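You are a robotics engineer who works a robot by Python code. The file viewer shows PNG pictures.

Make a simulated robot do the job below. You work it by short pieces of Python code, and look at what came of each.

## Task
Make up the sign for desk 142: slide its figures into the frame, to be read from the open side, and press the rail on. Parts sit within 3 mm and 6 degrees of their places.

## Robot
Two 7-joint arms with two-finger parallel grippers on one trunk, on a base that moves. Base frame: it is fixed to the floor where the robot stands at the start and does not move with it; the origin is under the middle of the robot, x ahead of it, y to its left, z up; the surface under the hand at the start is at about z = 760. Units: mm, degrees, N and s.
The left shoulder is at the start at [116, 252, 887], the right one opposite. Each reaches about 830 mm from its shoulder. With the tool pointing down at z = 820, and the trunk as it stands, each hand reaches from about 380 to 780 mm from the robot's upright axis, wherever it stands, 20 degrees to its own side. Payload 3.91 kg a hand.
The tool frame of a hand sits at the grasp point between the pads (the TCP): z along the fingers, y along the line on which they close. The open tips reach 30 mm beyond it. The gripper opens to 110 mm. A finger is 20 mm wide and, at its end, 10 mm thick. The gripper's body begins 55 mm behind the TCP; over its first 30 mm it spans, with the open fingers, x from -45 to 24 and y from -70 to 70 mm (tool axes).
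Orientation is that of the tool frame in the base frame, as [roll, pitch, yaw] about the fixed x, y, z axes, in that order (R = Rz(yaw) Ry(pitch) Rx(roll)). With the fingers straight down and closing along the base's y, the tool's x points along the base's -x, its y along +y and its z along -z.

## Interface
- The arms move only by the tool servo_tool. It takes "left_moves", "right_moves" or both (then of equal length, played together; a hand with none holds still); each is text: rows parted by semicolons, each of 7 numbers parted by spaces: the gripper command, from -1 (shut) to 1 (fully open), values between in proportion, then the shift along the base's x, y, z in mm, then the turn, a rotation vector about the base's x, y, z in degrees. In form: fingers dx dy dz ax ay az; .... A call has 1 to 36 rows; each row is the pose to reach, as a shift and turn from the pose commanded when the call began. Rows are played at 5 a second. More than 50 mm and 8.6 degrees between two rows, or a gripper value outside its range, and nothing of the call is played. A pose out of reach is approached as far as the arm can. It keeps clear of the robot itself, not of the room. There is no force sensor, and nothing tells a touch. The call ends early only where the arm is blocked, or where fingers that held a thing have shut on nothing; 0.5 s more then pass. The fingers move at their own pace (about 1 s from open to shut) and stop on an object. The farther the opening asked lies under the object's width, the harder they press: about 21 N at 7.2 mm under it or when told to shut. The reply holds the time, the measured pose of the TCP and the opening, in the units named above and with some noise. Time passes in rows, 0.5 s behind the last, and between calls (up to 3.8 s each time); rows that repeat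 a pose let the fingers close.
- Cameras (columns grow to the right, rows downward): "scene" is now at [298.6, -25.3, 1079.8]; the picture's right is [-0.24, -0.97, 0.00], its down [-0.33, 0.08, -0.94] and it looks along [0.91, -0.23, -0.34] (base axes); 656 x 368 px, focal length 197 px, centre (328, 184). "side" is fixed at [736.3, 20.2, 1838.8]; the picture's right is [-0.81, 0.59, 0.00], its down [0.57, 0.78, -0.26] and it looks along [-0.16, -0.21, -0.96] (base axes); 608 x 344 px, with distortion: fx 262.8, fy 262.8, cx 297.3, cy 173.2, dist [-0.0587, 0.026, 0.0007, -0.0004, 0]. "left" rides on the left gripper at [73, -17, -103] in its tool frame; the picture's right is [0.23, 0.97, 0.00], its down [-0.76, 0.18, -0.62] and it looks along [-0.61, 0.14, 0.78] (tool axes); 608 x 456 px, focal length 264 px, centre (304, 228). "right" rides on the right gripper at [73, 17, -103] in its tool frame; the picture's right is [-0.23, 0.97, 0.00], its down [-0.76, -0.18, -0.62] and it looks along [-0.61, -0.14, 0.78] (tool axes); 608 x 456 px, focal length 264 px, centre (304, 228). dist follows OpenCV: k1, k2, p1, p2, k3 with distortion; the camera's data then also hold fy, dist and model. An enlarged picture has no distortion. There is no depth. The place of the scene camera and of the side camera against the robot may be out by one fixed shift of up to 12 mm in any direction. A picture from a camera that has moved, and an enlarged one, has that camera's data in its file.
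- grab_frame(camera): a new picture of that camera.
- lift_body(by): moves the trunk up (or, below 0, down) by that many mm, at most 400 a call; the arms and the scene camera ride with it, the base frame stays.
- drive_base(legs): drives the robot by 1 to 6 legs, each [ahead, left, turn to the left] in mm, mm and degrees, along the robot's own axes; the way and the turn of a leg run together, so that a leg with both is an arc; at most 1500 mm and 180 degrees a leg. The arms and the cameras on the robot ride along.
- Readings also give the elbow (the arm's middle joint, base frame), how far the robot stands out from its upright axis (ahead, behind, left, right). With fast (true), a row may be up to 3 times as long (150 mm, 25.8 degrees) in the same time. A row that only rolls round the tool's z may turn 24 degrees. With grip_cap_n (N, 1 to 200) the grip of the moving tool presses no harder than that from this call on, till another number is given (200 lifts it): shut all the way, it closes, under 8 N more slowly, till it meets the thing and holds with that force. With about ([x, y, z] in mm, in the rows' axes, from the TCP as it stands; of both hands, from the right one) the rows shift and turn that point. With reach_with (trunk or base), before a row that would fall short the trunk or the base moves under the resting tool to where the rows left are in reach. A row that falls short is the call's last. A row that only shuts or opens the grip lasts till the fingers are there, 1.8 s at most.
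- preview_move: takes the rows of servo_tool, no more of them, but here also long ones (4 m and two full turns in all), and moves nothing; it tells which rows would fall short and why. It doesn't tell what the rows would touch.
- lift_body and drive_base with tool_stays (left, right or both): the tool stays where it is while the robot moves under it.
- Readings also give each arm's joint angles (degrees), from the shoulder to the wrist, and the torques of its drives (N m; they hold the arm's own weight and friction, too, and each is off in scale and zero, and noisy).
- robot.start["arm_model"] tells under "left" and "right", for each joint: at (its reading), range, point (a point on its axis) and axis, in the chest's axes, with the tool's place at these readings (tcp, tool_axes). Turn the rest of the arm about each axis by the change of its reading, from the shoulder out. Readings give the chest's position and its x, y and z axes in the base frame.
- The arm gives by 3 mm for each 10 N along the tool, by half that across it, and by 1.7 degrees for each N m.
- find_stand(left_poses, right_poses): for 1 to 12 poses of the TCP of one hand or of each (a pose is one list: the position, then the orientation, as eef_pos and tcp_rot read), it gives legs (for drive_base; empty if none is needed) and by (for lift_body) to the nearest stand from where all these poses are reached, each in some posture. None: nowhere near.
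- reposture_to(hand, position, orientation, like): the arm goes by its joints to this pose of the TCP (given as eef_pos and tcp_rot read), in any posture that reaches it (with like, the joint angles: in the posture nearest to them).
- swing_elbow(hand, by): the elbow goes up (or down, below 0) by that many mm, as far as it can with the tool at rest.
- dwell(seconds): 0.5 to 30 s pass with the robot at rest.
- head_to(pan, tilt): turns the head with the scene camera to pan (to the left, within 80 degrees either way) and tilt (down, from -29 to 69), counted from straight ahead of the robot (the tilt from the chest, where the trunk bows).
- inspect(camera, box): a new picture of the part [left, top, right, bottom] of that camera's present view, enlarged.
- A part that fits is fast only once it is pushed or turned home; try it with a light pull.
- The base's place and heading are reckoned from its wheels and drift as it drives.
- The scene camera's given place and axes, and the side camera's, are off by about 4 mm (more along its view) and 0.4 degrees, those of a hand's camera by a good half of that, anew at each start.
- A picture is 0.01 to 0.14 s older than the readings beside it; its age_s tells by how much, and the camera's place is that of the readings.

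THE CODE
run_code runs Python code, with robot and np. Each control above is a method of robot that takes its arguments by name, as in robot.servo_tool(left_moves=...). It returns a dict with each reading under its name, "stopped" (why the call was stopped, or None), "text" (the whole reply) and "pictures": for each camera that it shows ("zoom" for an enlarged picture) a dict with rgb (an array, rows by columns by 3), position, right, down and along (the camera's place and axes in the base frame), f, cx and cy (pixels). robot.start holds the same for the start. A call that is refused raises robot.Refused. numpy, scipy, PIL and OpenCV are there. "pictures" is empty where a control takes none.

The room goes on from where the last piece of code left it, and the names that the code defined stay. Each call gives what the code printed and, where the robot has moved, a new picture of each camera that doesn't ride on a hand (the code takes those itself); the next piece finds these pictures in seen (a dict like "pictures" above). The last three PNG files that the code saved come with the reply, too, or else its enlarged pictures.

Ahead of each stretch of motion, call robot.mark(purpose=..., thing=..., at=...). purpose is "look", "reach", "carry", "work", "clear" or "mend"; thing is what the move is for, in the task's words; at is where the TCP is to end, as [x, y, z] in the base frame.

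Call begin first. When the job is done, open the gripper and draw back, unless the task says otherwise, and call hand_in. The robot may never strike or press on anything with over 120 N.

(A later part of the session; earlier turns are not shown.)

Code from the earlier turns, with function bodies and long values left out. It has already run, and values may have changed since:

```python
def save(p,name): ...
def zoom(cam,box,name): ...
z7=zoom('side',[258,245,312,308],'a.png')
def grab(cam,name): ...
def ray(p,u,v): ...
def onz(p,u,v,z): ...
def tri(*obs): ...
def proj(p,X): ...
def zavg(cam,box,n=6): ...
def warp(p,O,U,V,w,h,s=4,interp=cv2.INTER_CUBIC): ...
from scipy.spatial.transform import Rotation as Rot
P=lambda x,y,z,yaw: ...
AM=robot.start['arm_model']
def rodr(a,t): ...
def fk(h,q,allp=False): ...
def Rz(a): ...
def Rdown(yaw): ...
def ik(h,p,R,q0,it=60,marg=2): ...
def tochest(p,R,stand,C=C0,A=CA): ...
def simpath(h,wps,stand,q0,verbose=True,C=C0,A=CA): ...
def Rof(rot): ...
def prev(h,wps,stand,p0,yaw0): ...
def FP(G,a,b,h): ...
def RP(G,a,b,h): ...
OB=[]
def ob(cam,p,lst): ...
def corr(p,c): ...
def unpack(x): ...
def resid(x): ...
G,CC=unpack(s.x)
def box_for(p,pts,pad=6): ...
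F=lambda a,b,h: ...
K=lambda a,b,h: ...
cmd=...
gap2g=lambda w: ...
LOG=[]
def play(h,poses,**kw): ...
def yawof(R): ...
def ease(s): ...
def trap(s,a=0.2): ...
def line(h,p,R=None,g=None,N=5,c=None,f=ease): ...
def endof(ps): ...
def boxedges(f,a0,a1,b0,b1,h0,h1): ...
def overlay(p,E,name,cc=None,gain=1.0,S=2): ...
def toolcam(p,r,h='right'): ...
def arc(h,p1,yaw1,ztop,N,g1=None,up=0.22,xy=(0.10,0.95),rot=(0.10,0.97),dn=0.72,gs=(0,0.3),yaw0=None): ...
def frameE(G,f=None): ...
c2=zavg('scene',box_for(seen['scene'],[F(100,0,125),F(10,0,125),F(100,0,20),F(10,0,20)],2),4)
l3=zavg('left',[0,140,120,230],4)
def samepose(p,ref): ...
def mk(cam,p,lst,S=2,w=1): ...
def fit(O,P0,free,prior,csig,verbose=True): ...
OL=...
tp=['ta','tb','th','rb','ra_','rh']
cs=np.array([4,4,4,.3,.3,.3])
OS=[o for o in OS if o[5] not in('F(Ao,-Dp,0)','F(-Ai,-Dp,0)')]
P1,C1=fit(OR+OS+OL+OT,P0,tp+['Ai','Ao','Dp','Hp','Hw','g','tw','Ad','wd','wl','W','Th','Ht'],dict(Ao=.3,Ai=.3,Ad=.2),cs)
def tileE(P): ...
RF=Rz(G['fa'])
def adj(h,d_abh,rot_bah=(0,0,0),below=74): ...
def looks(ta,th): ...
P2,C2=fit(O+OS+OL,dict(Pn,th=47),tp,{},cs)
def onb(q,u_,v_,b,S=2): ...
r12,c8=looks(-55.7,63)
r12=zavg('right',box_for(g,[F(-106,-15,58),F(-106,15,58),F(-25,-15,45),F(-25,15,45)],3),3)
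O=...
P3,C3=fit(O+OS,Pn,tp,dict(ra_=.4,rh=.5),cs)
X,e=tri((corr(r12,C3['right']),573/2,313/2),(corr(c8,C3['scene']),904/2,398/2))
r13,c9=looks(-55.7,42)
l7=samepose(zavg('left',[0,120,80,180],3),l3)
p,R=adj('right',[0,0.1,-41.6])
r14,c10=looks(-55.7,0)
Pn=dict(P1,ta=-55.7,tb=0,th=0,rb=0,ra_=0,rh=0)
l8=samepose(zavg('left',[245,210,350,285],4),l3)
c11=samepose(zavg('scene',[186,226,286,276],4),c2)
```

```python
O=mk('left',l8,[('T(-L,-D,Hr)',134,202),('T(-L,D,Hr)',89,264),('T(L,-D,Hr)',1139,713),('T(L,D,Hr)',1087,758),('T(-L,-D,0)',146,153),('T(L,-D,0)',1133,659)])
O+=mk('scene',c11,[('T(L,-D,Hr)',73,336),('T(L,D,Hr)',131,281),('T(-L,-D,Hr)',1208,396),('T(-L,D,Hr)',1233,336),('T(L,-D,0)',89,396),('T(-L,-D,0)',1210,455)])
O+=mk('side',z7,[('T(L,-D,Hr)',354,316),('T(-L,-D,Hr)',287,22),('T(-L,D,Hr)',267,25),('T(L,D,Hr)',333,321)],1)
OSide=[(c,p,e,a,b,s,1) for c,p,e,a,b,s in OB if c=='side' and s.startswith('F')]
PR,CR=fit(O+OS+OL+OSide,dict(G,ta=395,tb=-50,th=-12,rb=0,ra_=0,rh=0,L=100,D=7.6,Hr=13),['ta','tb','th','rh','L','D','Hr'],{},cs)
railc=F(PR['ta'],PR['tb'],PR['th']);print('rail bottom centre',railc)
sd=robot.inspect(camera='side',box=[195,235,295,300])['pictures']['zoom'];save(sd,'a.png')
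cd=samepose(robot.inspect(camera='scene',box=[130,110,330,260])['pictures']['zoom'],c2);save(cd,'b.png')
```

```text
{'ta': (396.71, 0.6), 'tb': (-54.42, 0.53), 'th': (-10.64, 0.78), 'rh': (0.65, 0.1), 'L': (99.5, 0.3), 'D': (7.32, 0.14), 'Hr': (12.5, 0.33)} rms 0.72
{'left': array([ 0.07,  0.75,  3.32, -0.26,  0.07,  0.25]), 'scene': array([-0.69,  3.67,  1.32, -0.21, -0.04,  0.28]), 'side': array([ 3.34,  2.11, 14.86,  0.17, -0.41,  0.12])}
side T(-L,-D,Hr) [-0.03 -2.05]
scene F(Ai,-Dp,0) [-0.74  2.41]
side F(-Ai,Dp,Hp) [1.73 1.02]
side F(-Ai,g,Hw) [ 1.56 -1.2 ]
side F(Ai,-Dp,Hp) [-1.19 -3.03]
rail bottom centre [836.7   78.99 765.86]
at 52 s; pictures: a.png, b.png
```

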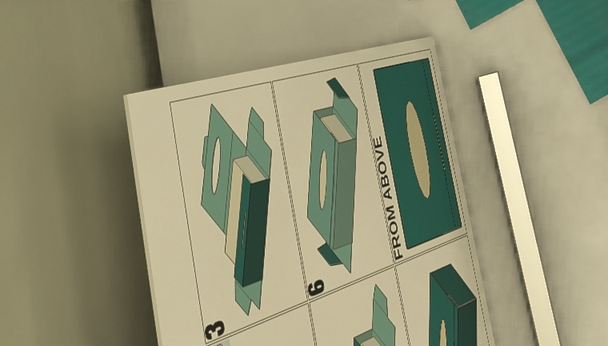

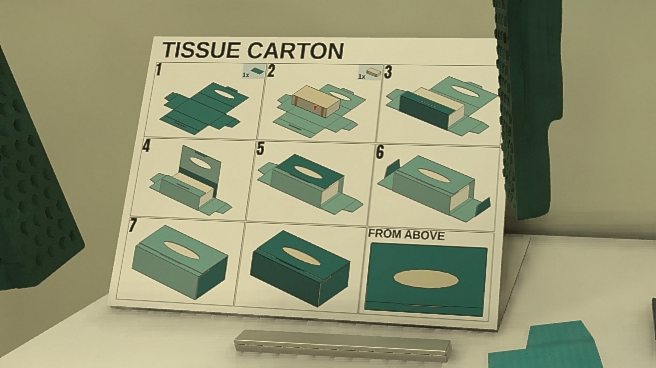

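```python
toF=lambda X:(RF.T@(np.asarray(X)-F(0,0,0)))[[1,0,2]]
qs,qc=corr(sd,CR['side']),corr(cd,CR['scene'])
for a,b in(((498,328),(432,37)),((384,63),(204,335))):
    X,e=tri((qc,*a),(qs,*b));print(X,toF(X)-toF(railc),e)
print('refill',toF(onz(corr(seen['scene'],CR['scene']),238,283,805))-toF(railc))
rr_=LOG[-1][2]
S0=np.array([135.8,17.5,-0.1])
def prev2(h,wps,stand):
    rows=[];p0=cmd[h]['p'];yaw0=yawof(cmd[h]['R']);last=np.r_[p0,yaw0]
    for w in wps:
        pl=Rz(S0[2])@Rz(stand[2]).T@(np.array(w[:3],float)-[stand[0],stand[1],0])+[S0[0],S0[1],0];cur=np.r_[pl,w[3]-stand[2]+S0[2]]
        N=int(abs(cur[3]-last[3])/95)+1
        for s in np.linspace(0,1,N+1)[1:]:
            x=last+(cur-last)*s
            rows.append('0 %.1f %.1f %.1f 0 0 %.1f'%(*(x[:3]-p0),x[3]-yaw0))
        last=cur
    try: return robot.preview_move(**{h+'_moves':';'.join(rows)})['text']
    except robot.Refused as e: return 'REF '+str(e)
yb=247.6
W_=[[837,79,850,yb],[837,79,798,yb],[837,79,850,yb],[*F(0,0,115),yb],[*F(0,0,85),yb],[*F(-91,0,100),yb],[*F(91,0,100),yb]]
for stand in [(136,17,-30),(136,17,-40),(170,-20,-25),(170,-20,-32),(180,-50,-22),(200,-60,-20),(190,-40,-30),(160,-80,-22)]:
    print(stand,prev2('left',W_,stand))
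    s=Rz(stand[2])@np.array([431,5,1042])+[stand[0],stand[1],0]
    simpath('left',[[*s,180+stand[2]],W_[1],W_[4],W_[5]],stand,AM['left']['at'])
```

```text
[819.29 -60.91 771.44] [-135.96   37.28    5.58] [0.8, 0.8]
[ 992.59   16.81 1004.79] [  2.   167.82 238.93] [1.4, 1.4]
refill [ -70.82 -111.83   39.14]
(136, 17, -30) left hand would fall short: row 5, 7, 8 (row 5: the arm is stretched; short by 9.0 mm and 0.0 degrees; another posture of the arm reaches the last pose; with reach_with the robot looks for a place from which the rows are in reach)
[837.   79.  798.  247.6] q [149.  61. -97.  90. -82.  98. -53.] err 0.0/0.0 elbow [657. 325. 940.]
[ 735.65 -308.47  861.5   247.6 ] q [149.  -8. -94.  29. -76. 102. -45.] err 0.1/0.1 elbow [595. -42. 982.]
[ 700.93 -392.59  876.5   247.6 ] q [150. -21. -93.   4. -77. 102. -51.] err 58.0/58.0 elbow [536. -93. 979.]
(136, 17, -40) every row is in reach
[837.   79.  798.  247.6] q [151.  79. -96.  98. -84. 103. -52.] err 0.0/0.1 elbow [662. 323. 917.]
[ 735.65 -308.47  861.5   247.6 ] q [150.  17. -93.  58. -76. 101. -30.] err 0.0/0.0 elbow [668. -14. 987.]
[ 700.93 -392.59  876.5   247.6 ] q [150.  -8. -94.  21. -77. 104. -42.] err 0.1/0.1 elbow [ 573. -123.  985.]
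(170, -20, -25) left hand would fall short: row 6, 7 (row 6: the arm would meet the robot's body; short by 68.0 mm and 0.0 degrees; another posture of the arm reaches the last pose; with reach_with the robot looks for a place from which the rows are in reach)
[837.   79.  798.  247.6] q [149.  60. -96.  96. -81.  98. -51.] err 0.0/0.0 elbow [664. 330. 941.]
[ 735.65 -308.47  861.5   247.6 ] q [150.  -4. -92.  48. -74. 100. -35.] err 0.1/0.1 elbow [643. -20. 991.]
[ 700.93 -392.59  876.5   247.6 ] q [151. -21. -90.  25. -76.  99. -40.] err 18.5/18.5 elbow [576. -94. 986.]
(170, -20, -32) left hand would fall short: row 7 (row 7: the arm would meet the robot's body; short by 3.0 mm and 0.0 degrees; another posture of the arm reaches the last pose; with reach_with the robot looks for a place from which the rows are in reach)
[837.   79.  798.  247.6] q [150.  73. -95. 102. -82. 101. -51.] err 0.0/0.0 elbow [668. 330. 926.]
[ 735.65 -308.47  861.5   247.6 ] q [151.  10. -92.  63. -74.  99. -27.] err 0.0/0.0 elbow [685.  -9. 994.]
[ 700.93 -392.59  876.5   247.6 ] q [151. -11. -92.  33. -74. 102. -35.] err 0.0/0.1 elbow [ 609. -107.  993.]
(180, -50, -22) left hand would fall short: row 6, 7 (row 6: the arm would meet the robot's body; short by 55.0 mm and 0.0 degrees; another posture of the arm reaches the last pose; with reach_with the robot looks for a place from which the rows are in reach)
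[837.   79.  798.  247.6] q [149.  60. -96.  97. -81.  98. -53.] err 0.0/0.0 elbow [655. 324. 941.]
[ 735.65 -308.47  861.5   247.6 ] q [151.  -2. -92.  55. -73.  99. -32.] err 0.1/0.1 elbow [657. -15. 995.]
[ 700.93 -392.59  876.5   247.6 ] q [152. -21. -90.  30. -74. 101. -38.] err 9.3/9.3 elbow [ 588. -102.  990.]
(200, -60, -20) left hand would fall short: row 6, 7 (row 6: the arm would meet the robot's body; short by 53.0 mm and 0.0 degrees; another posture of the arm reaches the last pose; with reach_with the robot looks for a place from which the rows are in reach)
[837.   79.  798.  247.6] q [149.  60. -95. 100. -80.  98. -52.] err 0.0/0.0 elbow [663. 329. 941.]
[ 735.65 -308.47  861.5   247.6 ] q [152.  -2. -91.  60. -72.  98. -29.] err 0.0/0.0 elbow [673. -11. 998.]
[ 700.93 -392.59  876.5   247.6 ] q [153. -21. -90.  35. -72. 100. -35.] err 7.0/7.0 elbow [607. -97. 995.]
(190, -40, -30) every row is in reach
[837.   79.  798.  247.6] q [151.  74. -95. 106. -81. 101. -50.] err 0.0/0.0 elbow [672. 332. 924.]
[ 735.65 -308.47  861.5   247.6 ] q [151.  11. -92.  70. -73.  98. -23.] err 0.0/0.0 elbow [705.  -6. 998.]
[ 700.93 -392.59  876.5   247.6 ] q [152.  -8. -92.  46. -73. 101. -28.] err 0.1/0.1 elbow [644. -96. 999.]
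(160, -80, -22) left hand would fall short: row 6 (row 6: the arm would meet the robot's body; short by 26.0 mm and 0.0 degrees; another posture of the arm reaches the last pose; with reach_with the robot looks for a place from which the rows are in reach)
[837.   79.  798.  247.6] q [148.  62. -95.  92. -82.  99. -60.] err 0.0/0.1 elbow [630. 303. 937.]
[ 735.65 -308.47  861.5   247.6 ] q [151.   4. -91.  60. -74.  99. -33.] err 0.0/0.0 elbow [651. -17. 994.]
[ 700.93 -392.59  876.5   247.6 ] q [152. -17. -91.  31. -74. 102. -40.] err 0.0/0.1 elbow [ 582. -117.  992.]
at 52 s; pictures: scene, side
```

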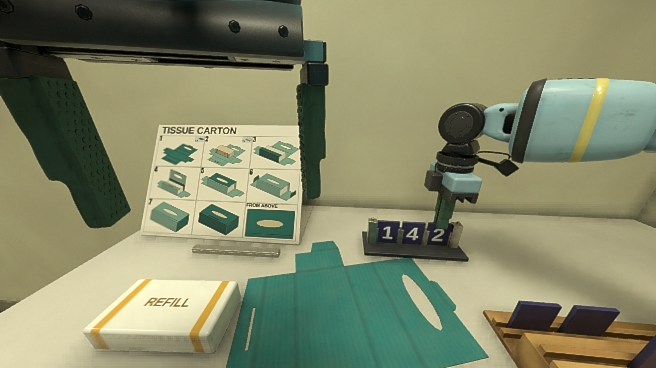

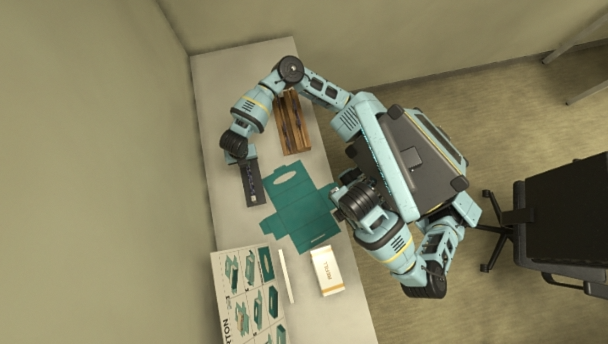

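```python
for st in((160,-5,-38),(166,4,-38)): print(prev2('left',W_,st))
c=cmd['right'];back=c['p']+[-70,-25,110]
robot.mark(purpose='clear',thing='figure 2',at=[float(v) for v in back])
ps=[(c['p'],c['R'],gap2g(30))]
N=8
for s in np.arange(1,N+1)/N:
    p=c['p']+(back-c['p'])*ease((s-0.28)/0.72);p[2]=c['p'][2]+110*ease(s)
    ps.append((p,c['R'],gap2g(30)))
r=play('right',ps)
c12=samepose(zavg('scene',box_for(seen['scene'],[F(110,0,70),F(-110,0,70),F(110,-40,0),F(-110,-40,0)],2),3),c2)
overlay(c12,sum([tileE(dict(Pn,ta=a)) for a in(55.7,0,-55.7)],[]),'a.png',C3['scene'],1.2)
robot.mark(purpose='reach',thing='rail',at=[837,79,798])
r=robot.drive_base(legs=[[30,-13,-38]]);print(r['text'])
```

```text
every row is in reach
every row is in reach
t 54.1 stopped None pos [645.3, -385.4, 962.9] err [-0.07 -0.89 -0.99] [ 0.28 -0.11  0.13] gap 29.8 
 q [15.0, 127.2, 46.2, 88.5, 123.1, -102.3, -42.4] tq [10.56, 8.0, 6.71, -3.6, 0.28, 0.14, -0.02] chest [235.9, 14.6, 901.0]
NOTE ["right joints allow a turn about the tool's z of: [230.0, -130.0]"]
time_s: 56.5
left_eef_pos: [499.2, -268.7, 1041.1]
left_tcp_rot: [180.0, 0.0, 141.7]
left_finger_gap: 109.9
left_joint angles: [167.0, 8.5, -72.1, 80.0, -56.3, 115.2, -95.1]
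left_joint torques: [10.13, 3.56, 5.53, -2.74, -0.11, 0.03, 0.05]
left_elbow: [626.6, -29.7, 1086.2]
right_eef_pos: [310.8, -638.4, 963.3]
right_tcp_rot: [179.9, 0.0, -150.7]
right_finger_gap: 29.8
right_joint angles: [15.0, 127.2, 46.2, 88.5, 123.1, -102.3, -42.4]
right_joint torques: [10.42, 7.59, 6.67, -3.52, 0.23, 0.14, 0.02]
right_elbow: [28.5, -544.4, 1073.5]
trunk travel left (down, up): [-151.0, 364.0]
robot x, y, heading: [157.1, -7.7, -38.3]
stands out: [573.0, 324.0, 345.0, 581.0]
chest position: [235.6, -69.1, 900.2]
chest axes: [[0.584, -0.4609, -0.6682], [0.6194, 0.7851, -0.0002], [0.5247, -0.4137, 0.744]]
head pan, tilt: [-17.1, 21.1]
at 56 s; pictures: scene, side, a.png
```

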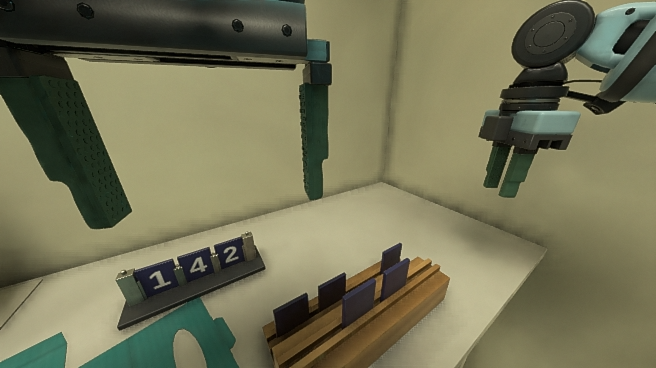

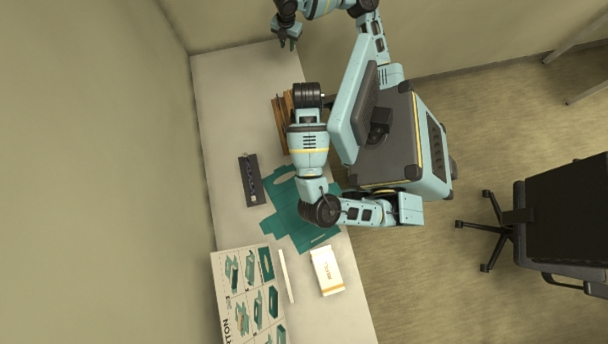

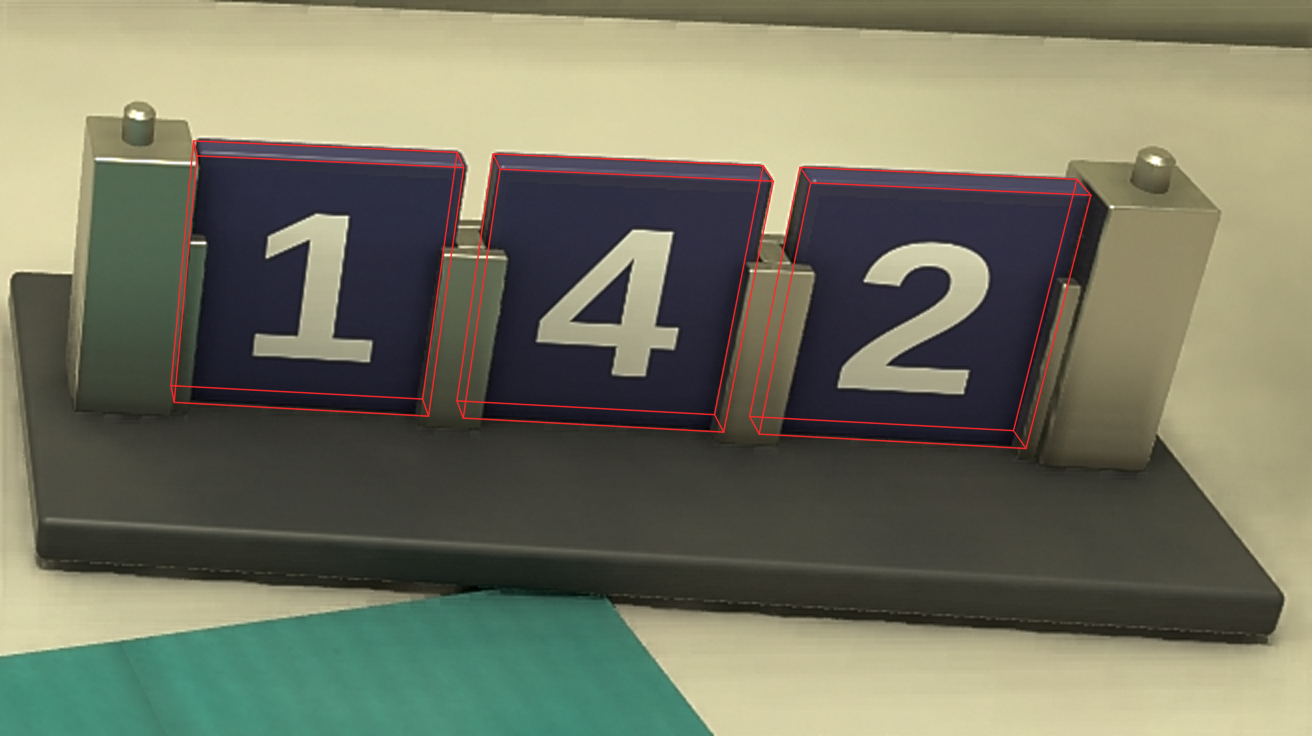

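```python
cmd['left']=dict(p=np.array([499.0,-269.6,1041.6]),R=Rdown(141.7),g=1.0)
cmd['right']=dict(p=np.array([310.8,-638.4,963.5]),R=Rdown(-150.7),g=gap2g(30))
pts=[F(110,0,70),F(-110,0,70),F(110,-40,0),F(-110,-40,0)]
d1=zavg('scene',box_for(seen['scene'],pts,3),3);overlay(d1,frameE(G),'a.png',CC['scene'],1.2)
gl3=grab('left','b.png')
m1=zavg('left',box_for(gl3,pts,3),3);overlay(m1,frameE(G),'c.png',CC['left'],1.2)
```

```text
at 56 s; pictures: a.png, b.png, c.png
```

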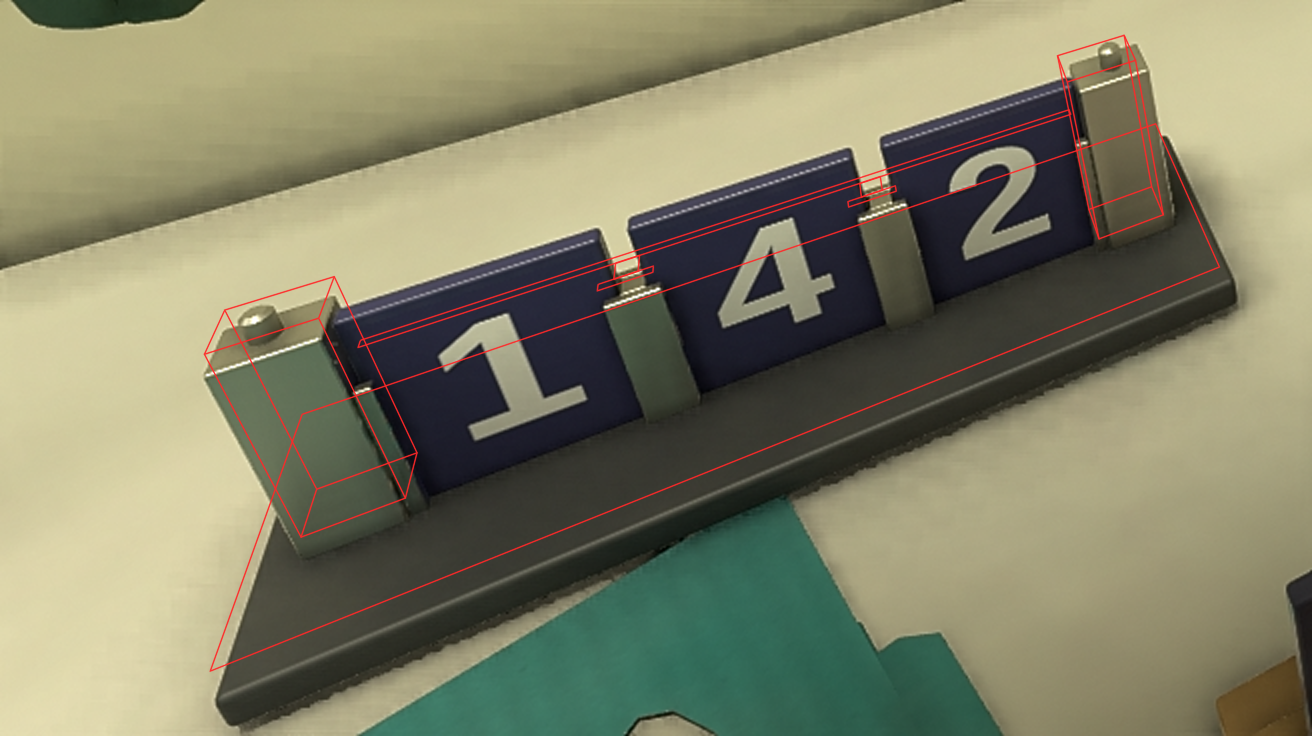

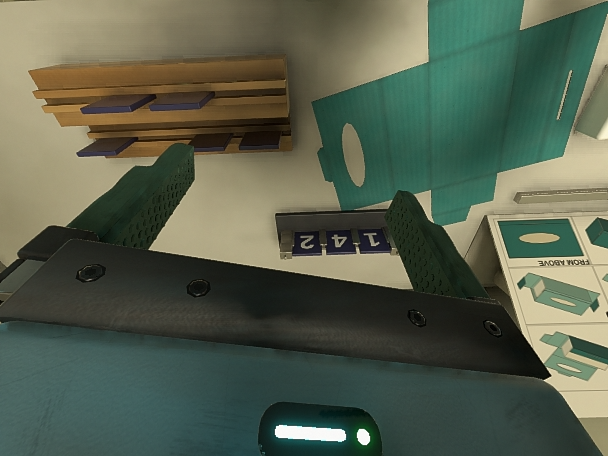

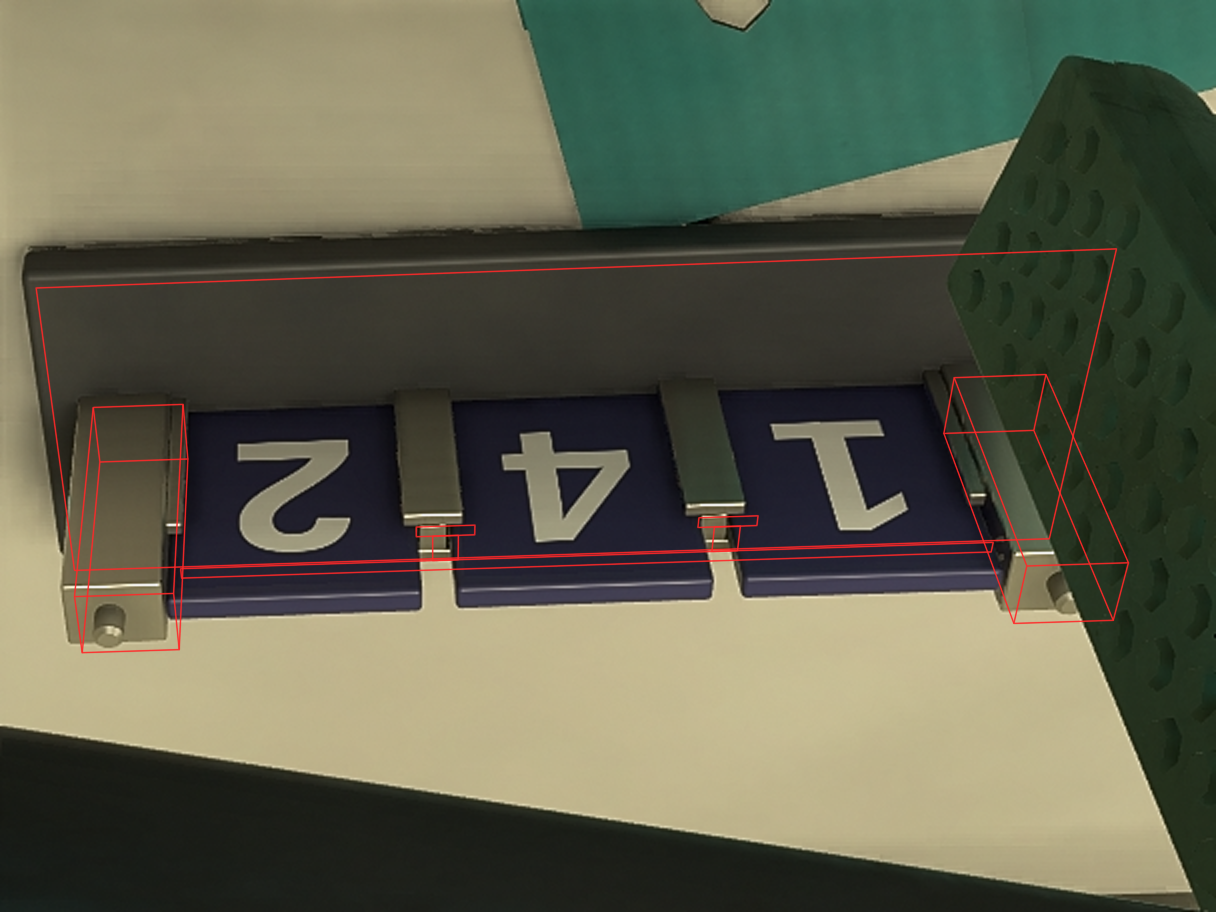

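```python
m2=zavg('left',[505,165,608,235],3);overlay(m2,[],'a.png',None,1.2)
OS2=mk('scene',d1,[('F(Ao,-Dp,Hp)',204,377),('F(Ai,-Dp,Hp)',322,340),('F(Ai,Dp,Hp)',335,295),('F(Ao,Dp,Hp)',224,329),('F(Ao,-Dp,0)',303,558),('F(Ad+wl,-g-tw,Hw)',606,308),('F(Ad-wl,-g-tw,Hw)',661,289),('F(-Ad+wl,-g-tw,Hw)',860,220),('F(-Ad-wl,-g-tw,Hw)',907,204),('F(-Ai,-Dp,Hp)',1081,91),('F(-Ao,-Dp,Hp)',1148,70),('F(-Ao,Dp,Hp)',1138,44),('F(-Ai,Dp,Hp)',1070,66),('F(-Ao,-Dp,0)',1175,225),('F(-Ai,-Dp,0)',1112,249)])
OL2=mk('left',m1,[('F(-Ao,-Dp,Hp)',62,586),('F(-Ai,-Dp,Hp)',163,583),('F(-Ao,Dp,Hp)',68,642),('F(-Ai,Dp,Hp)',167,639),('F(-Ao,-Dp,0)',79,398),('F(-Ad-wl,-g-tw,Hw)',403,516),('F(-Ad+wl,-g-tw,Hw)',462,514),('F(Ad-wl,-g-tw,Hw)',686,506),('F(Ad+wl,-g-tw,Hw)',745,504),('F(Ai,-Dp,Hp)',1014,553),('F(Ai,Dp,Hp)',1001,610)])
PB,CB=fit(OS2+OL2,dict(PR),['fx','fy','fz','fa'],{},np.array([1.5,1.5,1.5,.2,.2,.2]))
```

```text
{'fx': (729.64, 2.25), 'fy': (-308.35, 2.06), 'fz': (776.07, 1.96), 'fa': (-22.15, 0.23)} rms 0.48
{'left': array([-0.22,  0.1 ,  0.04,  0.35,  0.09, -0.16]), 'scene': array([ 1.73,  3.28,  0.37, -0.35, -0.53,  0.24])}
at 56 s; pictures: a.png
```

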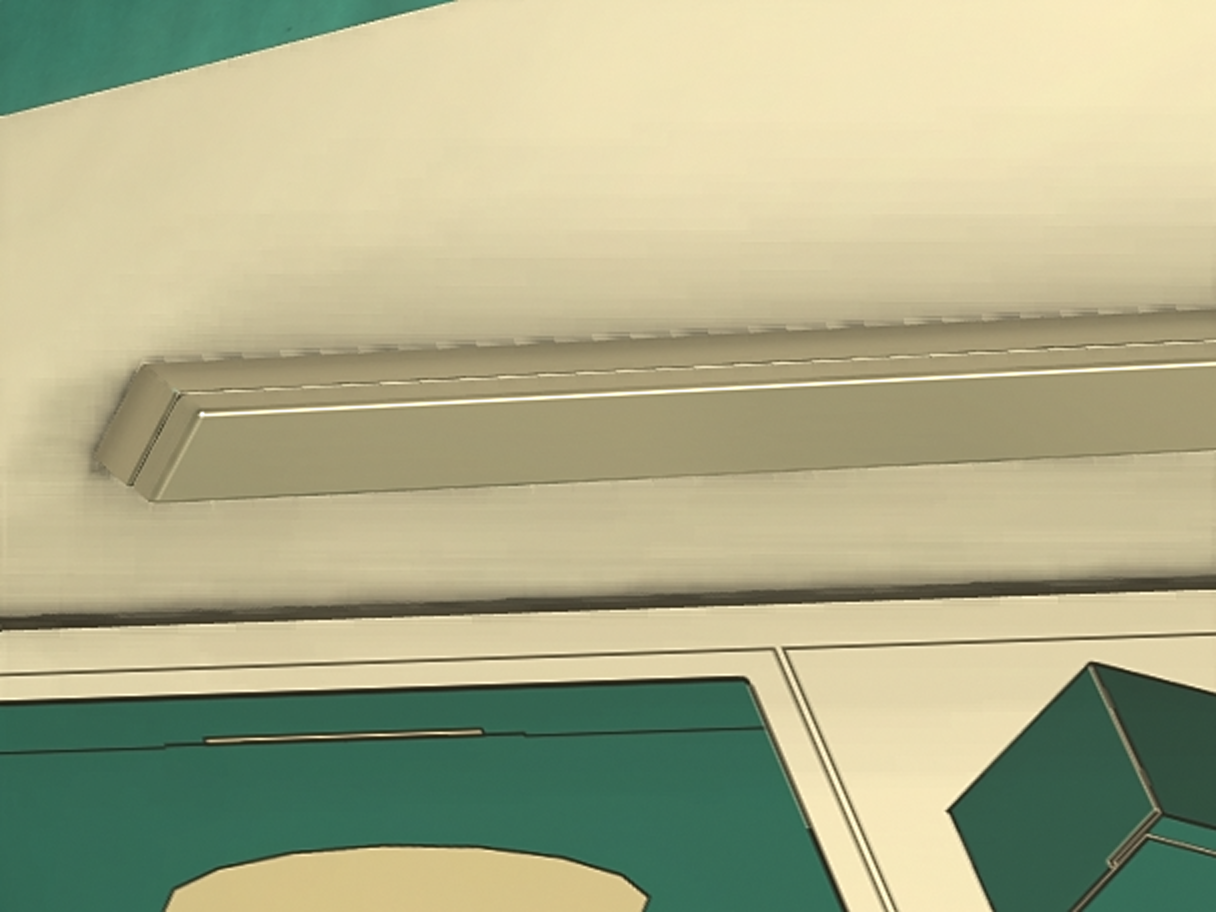

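```python
O=mk('left',m2,[('T(-L,-D,Hr)',199,412),('T(-L,D,Hr)',153,503),('T(-L,-D,0)',141,364)])
PB,CB=fit(OS2+OL2+O,dict(PR),['fx','fy','fz','fa','ta','tb'],dict(fz=1,ta=1,tb=1),np.array([1.5,1.5,1.5,.2,.2,.2]))
GA=dict(G);G.update({k:PB[k] for k in('fx','fy','fz','fa')})
RF=Rz(G['fa']);uF=RF@[0,1,0];nF=RF@[1,0,0]
railc=F(PB['ta'],PB['tb'],PB['th']);ryaw=G['fa']+PB['rh'];print(railc,ryaw)
robot.mark(purpose='reach',thing='rail',at=[float(railc[0]),float(railc[1]),798])
r=play('left',line('left',railc+[0,0,82],Rdown(270+ryaw),gap2g(34),N=18,f=lambda s:trap(s,0.25)))
def railE(P):
    Rt=Rz(P['fa'])@Rot.from_rotvec([P['rb'],P['ra_'],P['rh']],degrees=True).as_matrix()
    return boxedges(lambda a,b,h:FP(P,P['ta'],P['tb'],P['th'])+Rt@[b,a,h],-P['L'],P['L'],-P['D'],P['D'],0,P['Hr'])
gl4=grab('left','a.png');overlay(gl4,railE(PB),'a.png',CC['left'])
m3=zavg('left',[255,160,375,290],3);overlay(m3,railE(PB),'b.png',CC['left'])
```

```text
{'fx': (729.61, 2.21), 'fy': (-307.82, 1.98), 'fz': (776.41, 0.9), 'fa': (-22.17, 0.22), 'ta': (395.54, 0.9), 'tb': (-54.68, 0.64)} rms 0.47
{'left': array([-0.31,  0.29, -0.51,  0.37,  0.17, -0.11]), 'scene': array([ 1.53,  3.2 , -0.11, -0.34, -0.54,  0.26])}
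[828.26  79.1  765.77] -21.527881725524804
t 60.5 stopped None pos [829.1, 80.5, 847.9] err [0.84 1.4  0.13] [ 0.07  0.19 -0.17] gap 33.4 
 q [152.3, 78.9, -87.5, 101.1, -81.2, 111.4, -49.4] tq [7.58, -2.84, 6.45, -0.09, -0.07, 0.17, 0.03] chest [236.2, -67.6, 901.6]
NOTE ["left joints allow a turn about the tool's z of: [120.0, -220.0]"]
at 61 s; pictures: scene, side, a.png, b.png
```

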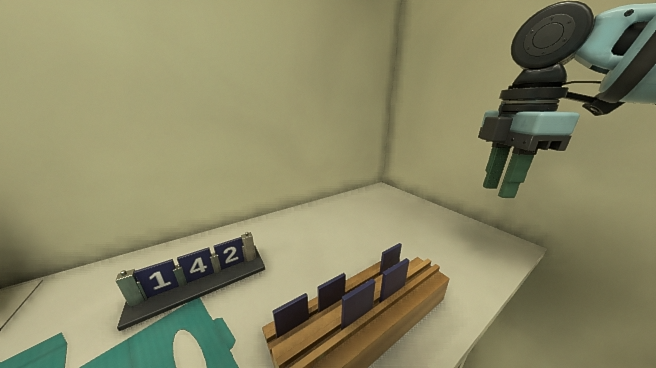

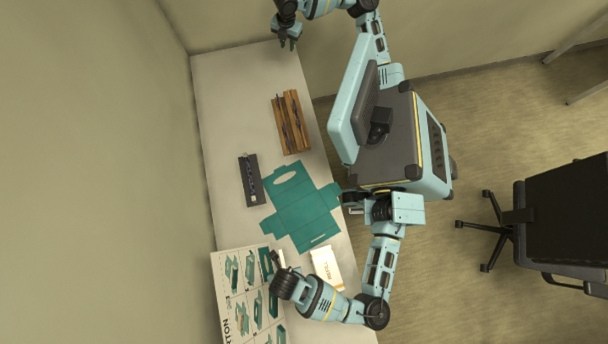

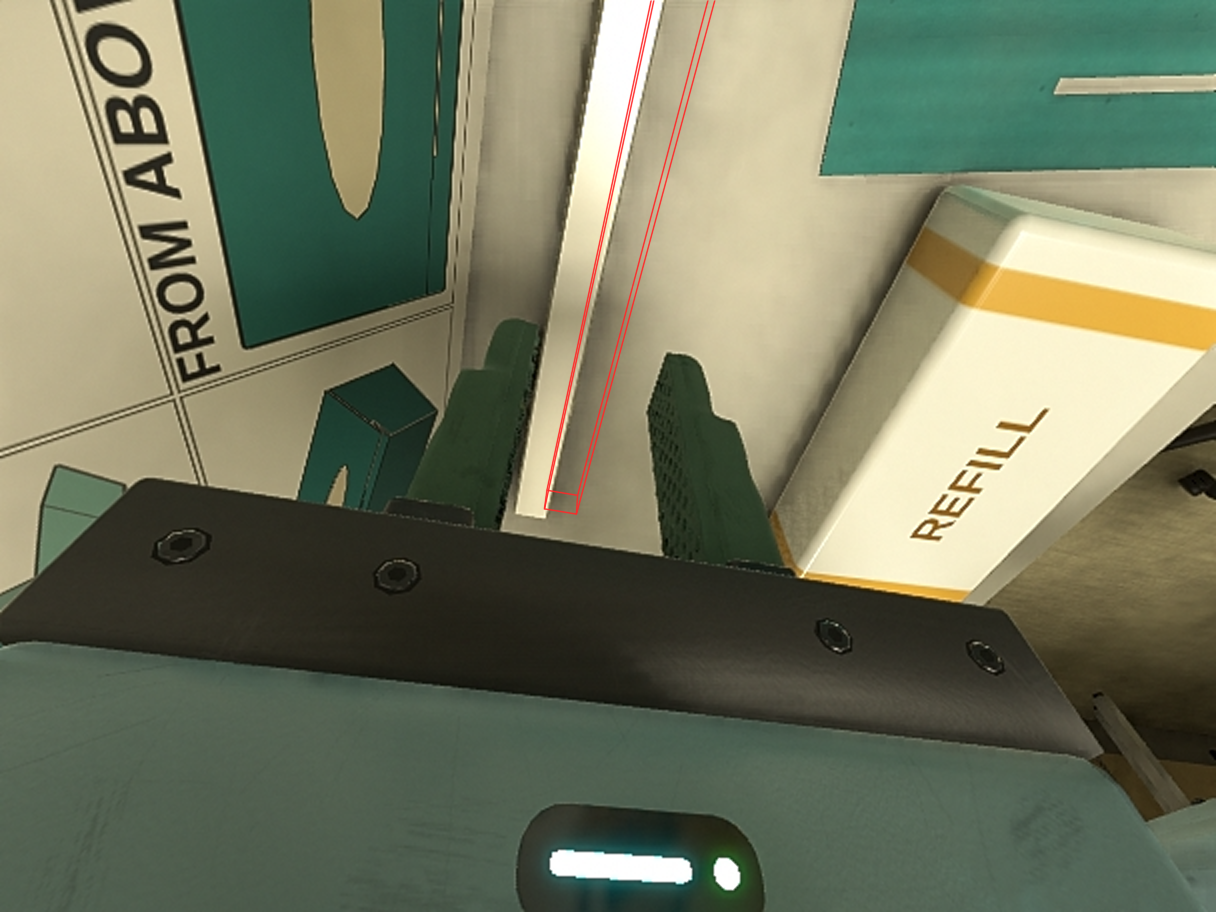

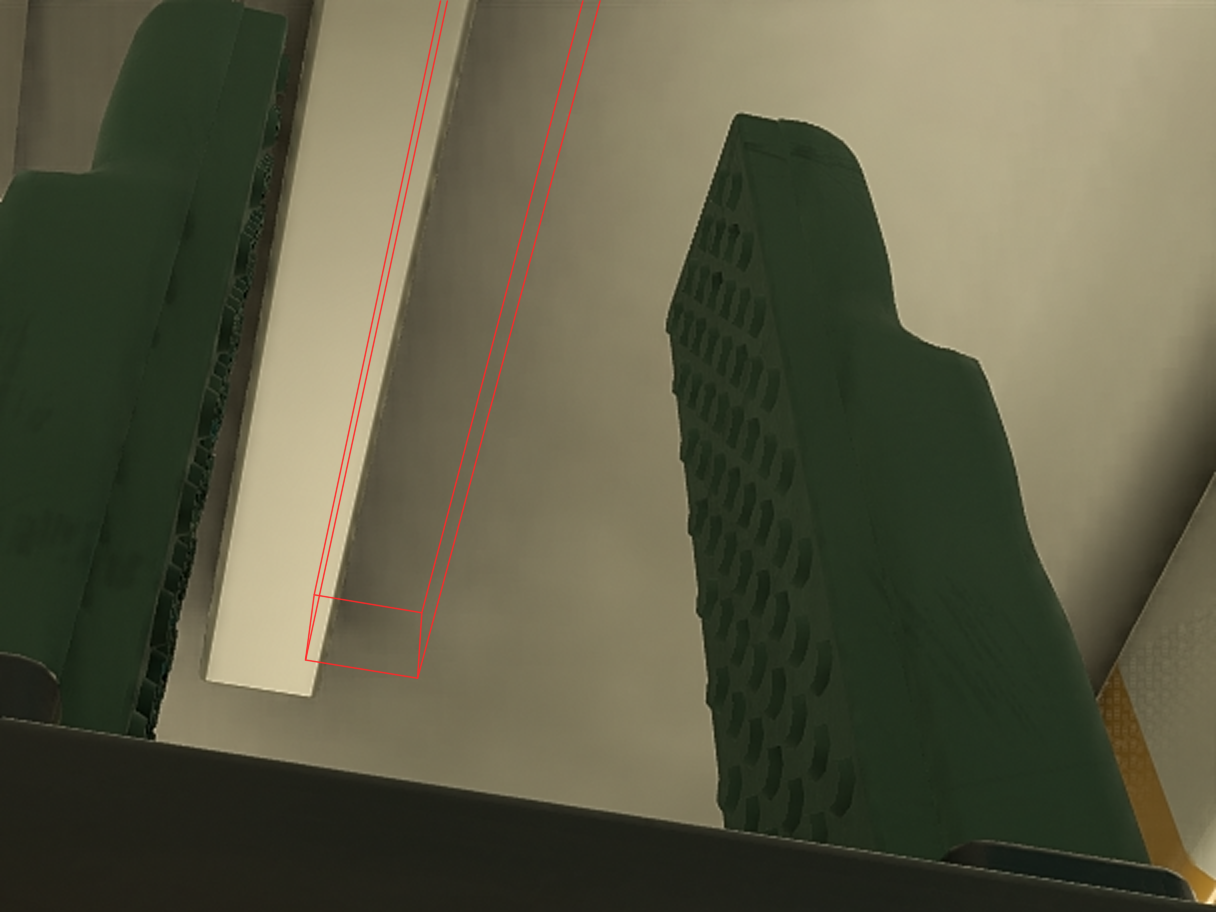

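```python
c=cmd['left']
def tl(p,cc,u_,v_,z,S=2):
    X=onz(corr(p,cc),(u_+.5)/S-.5,(v_+.5)/S-.5,z);return cmd['left']['R'].T@(X-cmd['left']['p'])
print('cam in tool',c['R'].T@(m3['position']-c['p']),np.round(c['R'].T@m3['along'],4).tolist(),m3['age_s'])
for cc in (CC['left'],np.zeros(6)):
    print('tips',tl(m3,cc,286,14,c['p'][2]-30),tl(m3,cc,737,113,c['p'][2]-30),tl(m3,cc,667,320,c['p'][2]-30))
    print('rail end',tl(m3,cc,203,680,778.3),tl(m3,cc,314,696,778.3),'near',tl(gl4,cc,599,10,778.3),tl(gl4,cc,660,10,778.3))
    print('card edge',tl(gl4,cc,490,10,771),tl(gl4,cc,462,360,771))
    print('carton corner',tl(gl4,cc,821,175,766))
z8=zoom('side',[258,245,312,308],'a.png');save(z7,'b.png')
print('carton corner from left cam before',cmd['left']['R'].T@(onz(corr(gl3,CB['left']),563,157,766)-c['p']))
print('side', toF(onz(corr(z7,CC['side']),383,54,766)),toF(onz(corr(z7,CC['side']),277,23,778)))
```

```text
cam in tool [  71.14  -17.79 -103.53] [-0.6073, 0.1428, 0.7816] 0.049
tips [  6.18 -21.28  30.  ] [ 5.89 14.65 30.  ] [-14.19  14.53  30.  ]
rail end [-106.04  -19.67   69.47] [-105.74   -5.19   69.47] near [ 73.63 -20.01  69.47] [77.06 -5.22 69.47]
card edge [ 67.48 -47.67  76.77] [-36.55 -48.91  76.77]
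carton corner [51.12 56.07 81.77]
tips [  7.7 -22.   30. ] [ 7.31 14.3  30.  ] [-13.03  14.16  30.  ]
rail end [-105.82  -20.54   69.47] [-105.57   -5.92   69.47] near [ 75.68 -20.51  69.47] [79.1  -5.61 69.47]
card edge [ 69.51 -48.34  76.77] [-35.36 -49.86  76.77]
carton corner [52.81 56.09 81.77]
carton corner from left cam before [57.05 66.48 81.77]
side [ 338.76 -114.42  -10.41] [299.66 -45.94   1.59]
at 61 s; pictures: a.png, b.png
```

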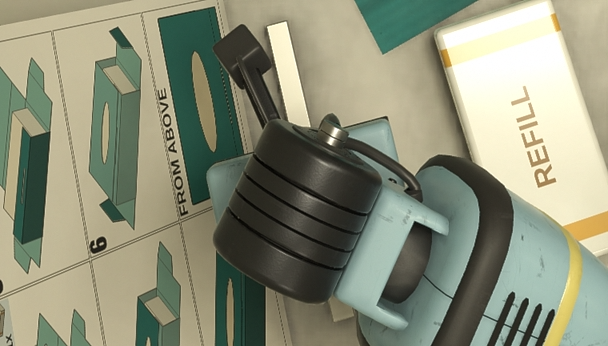

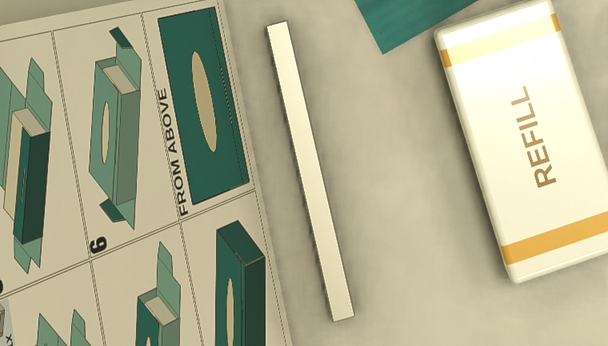

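```python
uL=Rz(ryaw)@[0,1,0];nL=Rz(ryaw)@[1,0,0]
r=play('left',line('left',cmd['left']['p']+9.2*nL+4.5*uL+[0,0,-32],N=4))
gl5=grab('left','a.png');overlay(gl5,[],'a.png')
m4=zavg('left',[235,110,375,215],3);overlay(m4,[],'b.png')
z9=zavg('side',[258,245,312,308],3);overlay(z9,[],'c.png')
```

```text
t 61.6 stopped None pos [838.9, 80.8, 816.1] err [0.43 0.89 0.33] [ 0.11  0.28 -0.27] gap 33.4 
 q [148.6, 79.8, -88.7, 101.0, -83.3, 107.0, -51.2] tq [7.22, -1.94, 6.48, -0.14, -0.16, 0.08, 0.03] chest [236.2, -67.6, 901.6]
NOTE ["left joints allow a turn about the tool's z of: [120.0, -220.0]"]
at 62 s; pictures: scene, side, a.png, b.png, c.png
```

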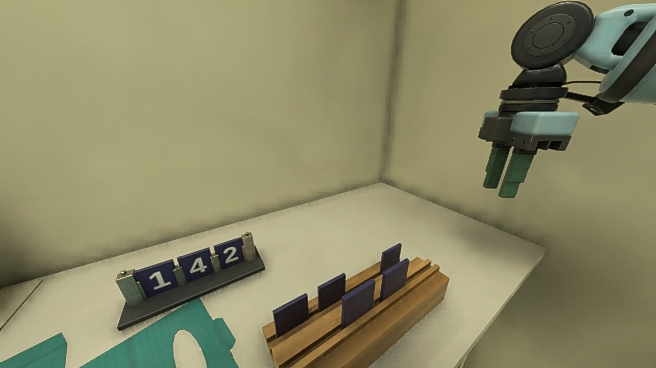

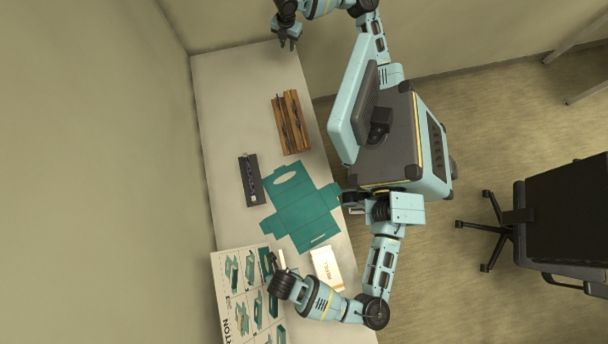

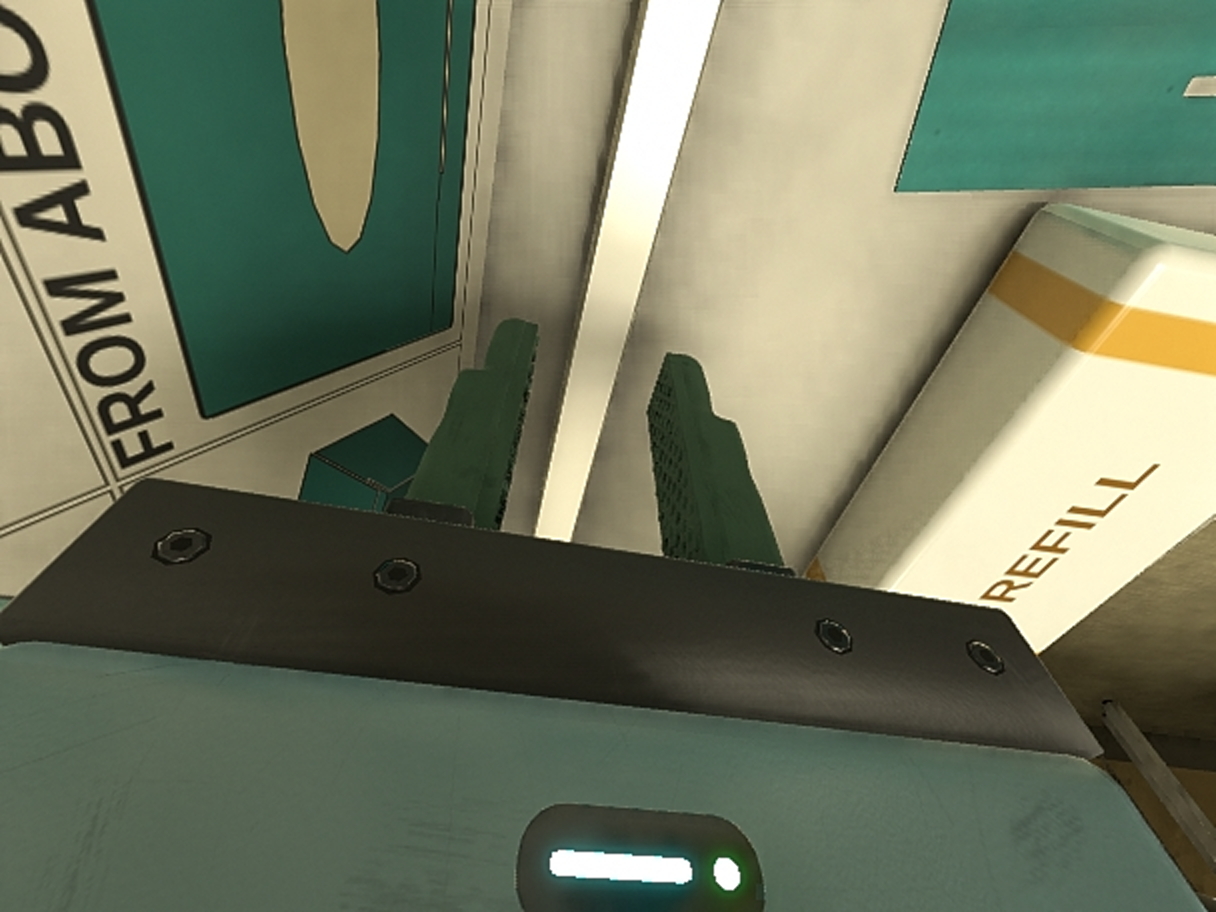

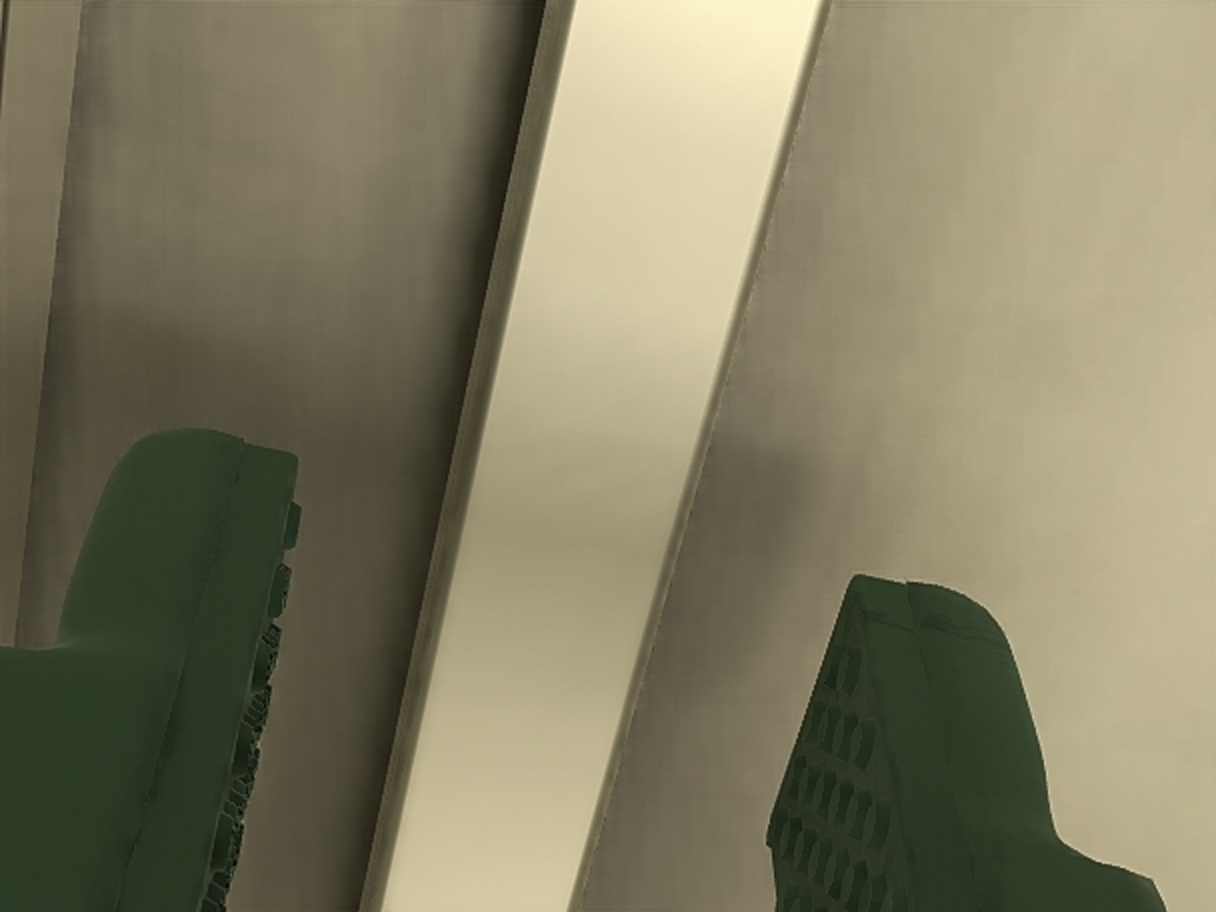

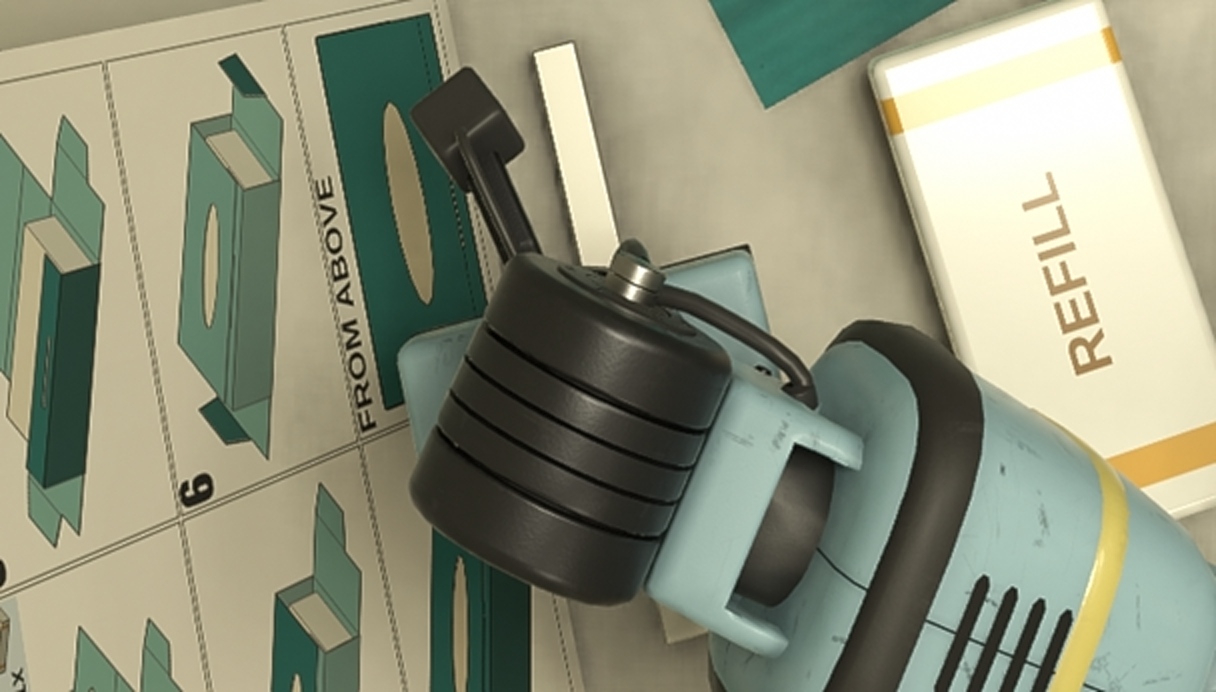

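```python
cc=CC['left'];c=cmd['left']
print('tips',tl(m4,cc,298,455,c['p'][2]-30),tl(m4,cc,853,574,c['p'][2]-30))
print('rail',tl(m4,cc,563,10,778.3),tl(m4,cc,828,10,778.3),tl(m4,cc,377,900,778.3),tl(m4,cc,584,900,778.3),tl(gl5,cc,535,535,778.3),tl(gl5,cc,572,535,778.3))
print(tri((corr(gl4,cc),821/2,175/2),(corr(gl5,cc),895/2,191/2)))
print(tri((corr(gl4,cc),1053/2,95/2),(corr(gl5,cc),1183/2,97/2)))
for a,b in(((244,349),(204,418)),((176,397),(110,490))):
    X,e=tri((corr(gl4,cc),a[0]/2,a[1]/2),(corr(gl5,cc),b[0]/2,b[1]/2));print('card',X,c['R'].T@(X-c['p']),e)
```

```text
tips [  6.42 -21.86  30.  ] [ 6.31 13.59 30.  ]
rail [ 33.25 -11.25  37.47] [36.66  3.55 37.47] [-30.71 -11.28  37.47] [-27.29   3.69  37.47] [-82.02 -11.2   37.47] [-78.89   2.55  37.47]
(array([751.41,  56.53, 748.68]), [0.2, 0.2])
(array([684.17,  43.27, 753.5 ]), [0.2, 0.2])
card [915.12  54.86 832.77] [ -4.82 -80.5  -17.  ] [0.1, 0.1]
card [922.03  56.5  850.5 ] [ -8.88 -86.33 -34.73] [0.1, 0.1]
at 62 s; pictures: none, as the robot has not moved
```

```python
pg=cmd['left']['p'].copy();pg[2]=797.0
ps=line('left',pg,g=gap2g(28),N=4)
r=play('left',ps+[(pg,ps[-1][1],-1.0)])
gl6=grab('left','a.png')
m5=zavg('left',[250,130,360,225],3);overlay(m5,[],'b.png',None,1.4)
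```

```text
t 63.2 stopped None pos [838.5, 79.5, 797.9] err [ 0.03 -0.41  0.9 ] [0.07 0.19 0.13] gap 15.7 
 q [146.4, 80.7, -89.4, 102.2, -84.3, 104.3, -50.9] tq [7.89, -1.95, 6.25, -0.28, -0.08, 0.09, 0.06] chest [236.1, -67.6, 901.7]
NOTE ["left joints allow a turn about the tool's z of: [120.0, -220.0]"]
at 63 s; pictures: scene, side, a.png, b.png
```

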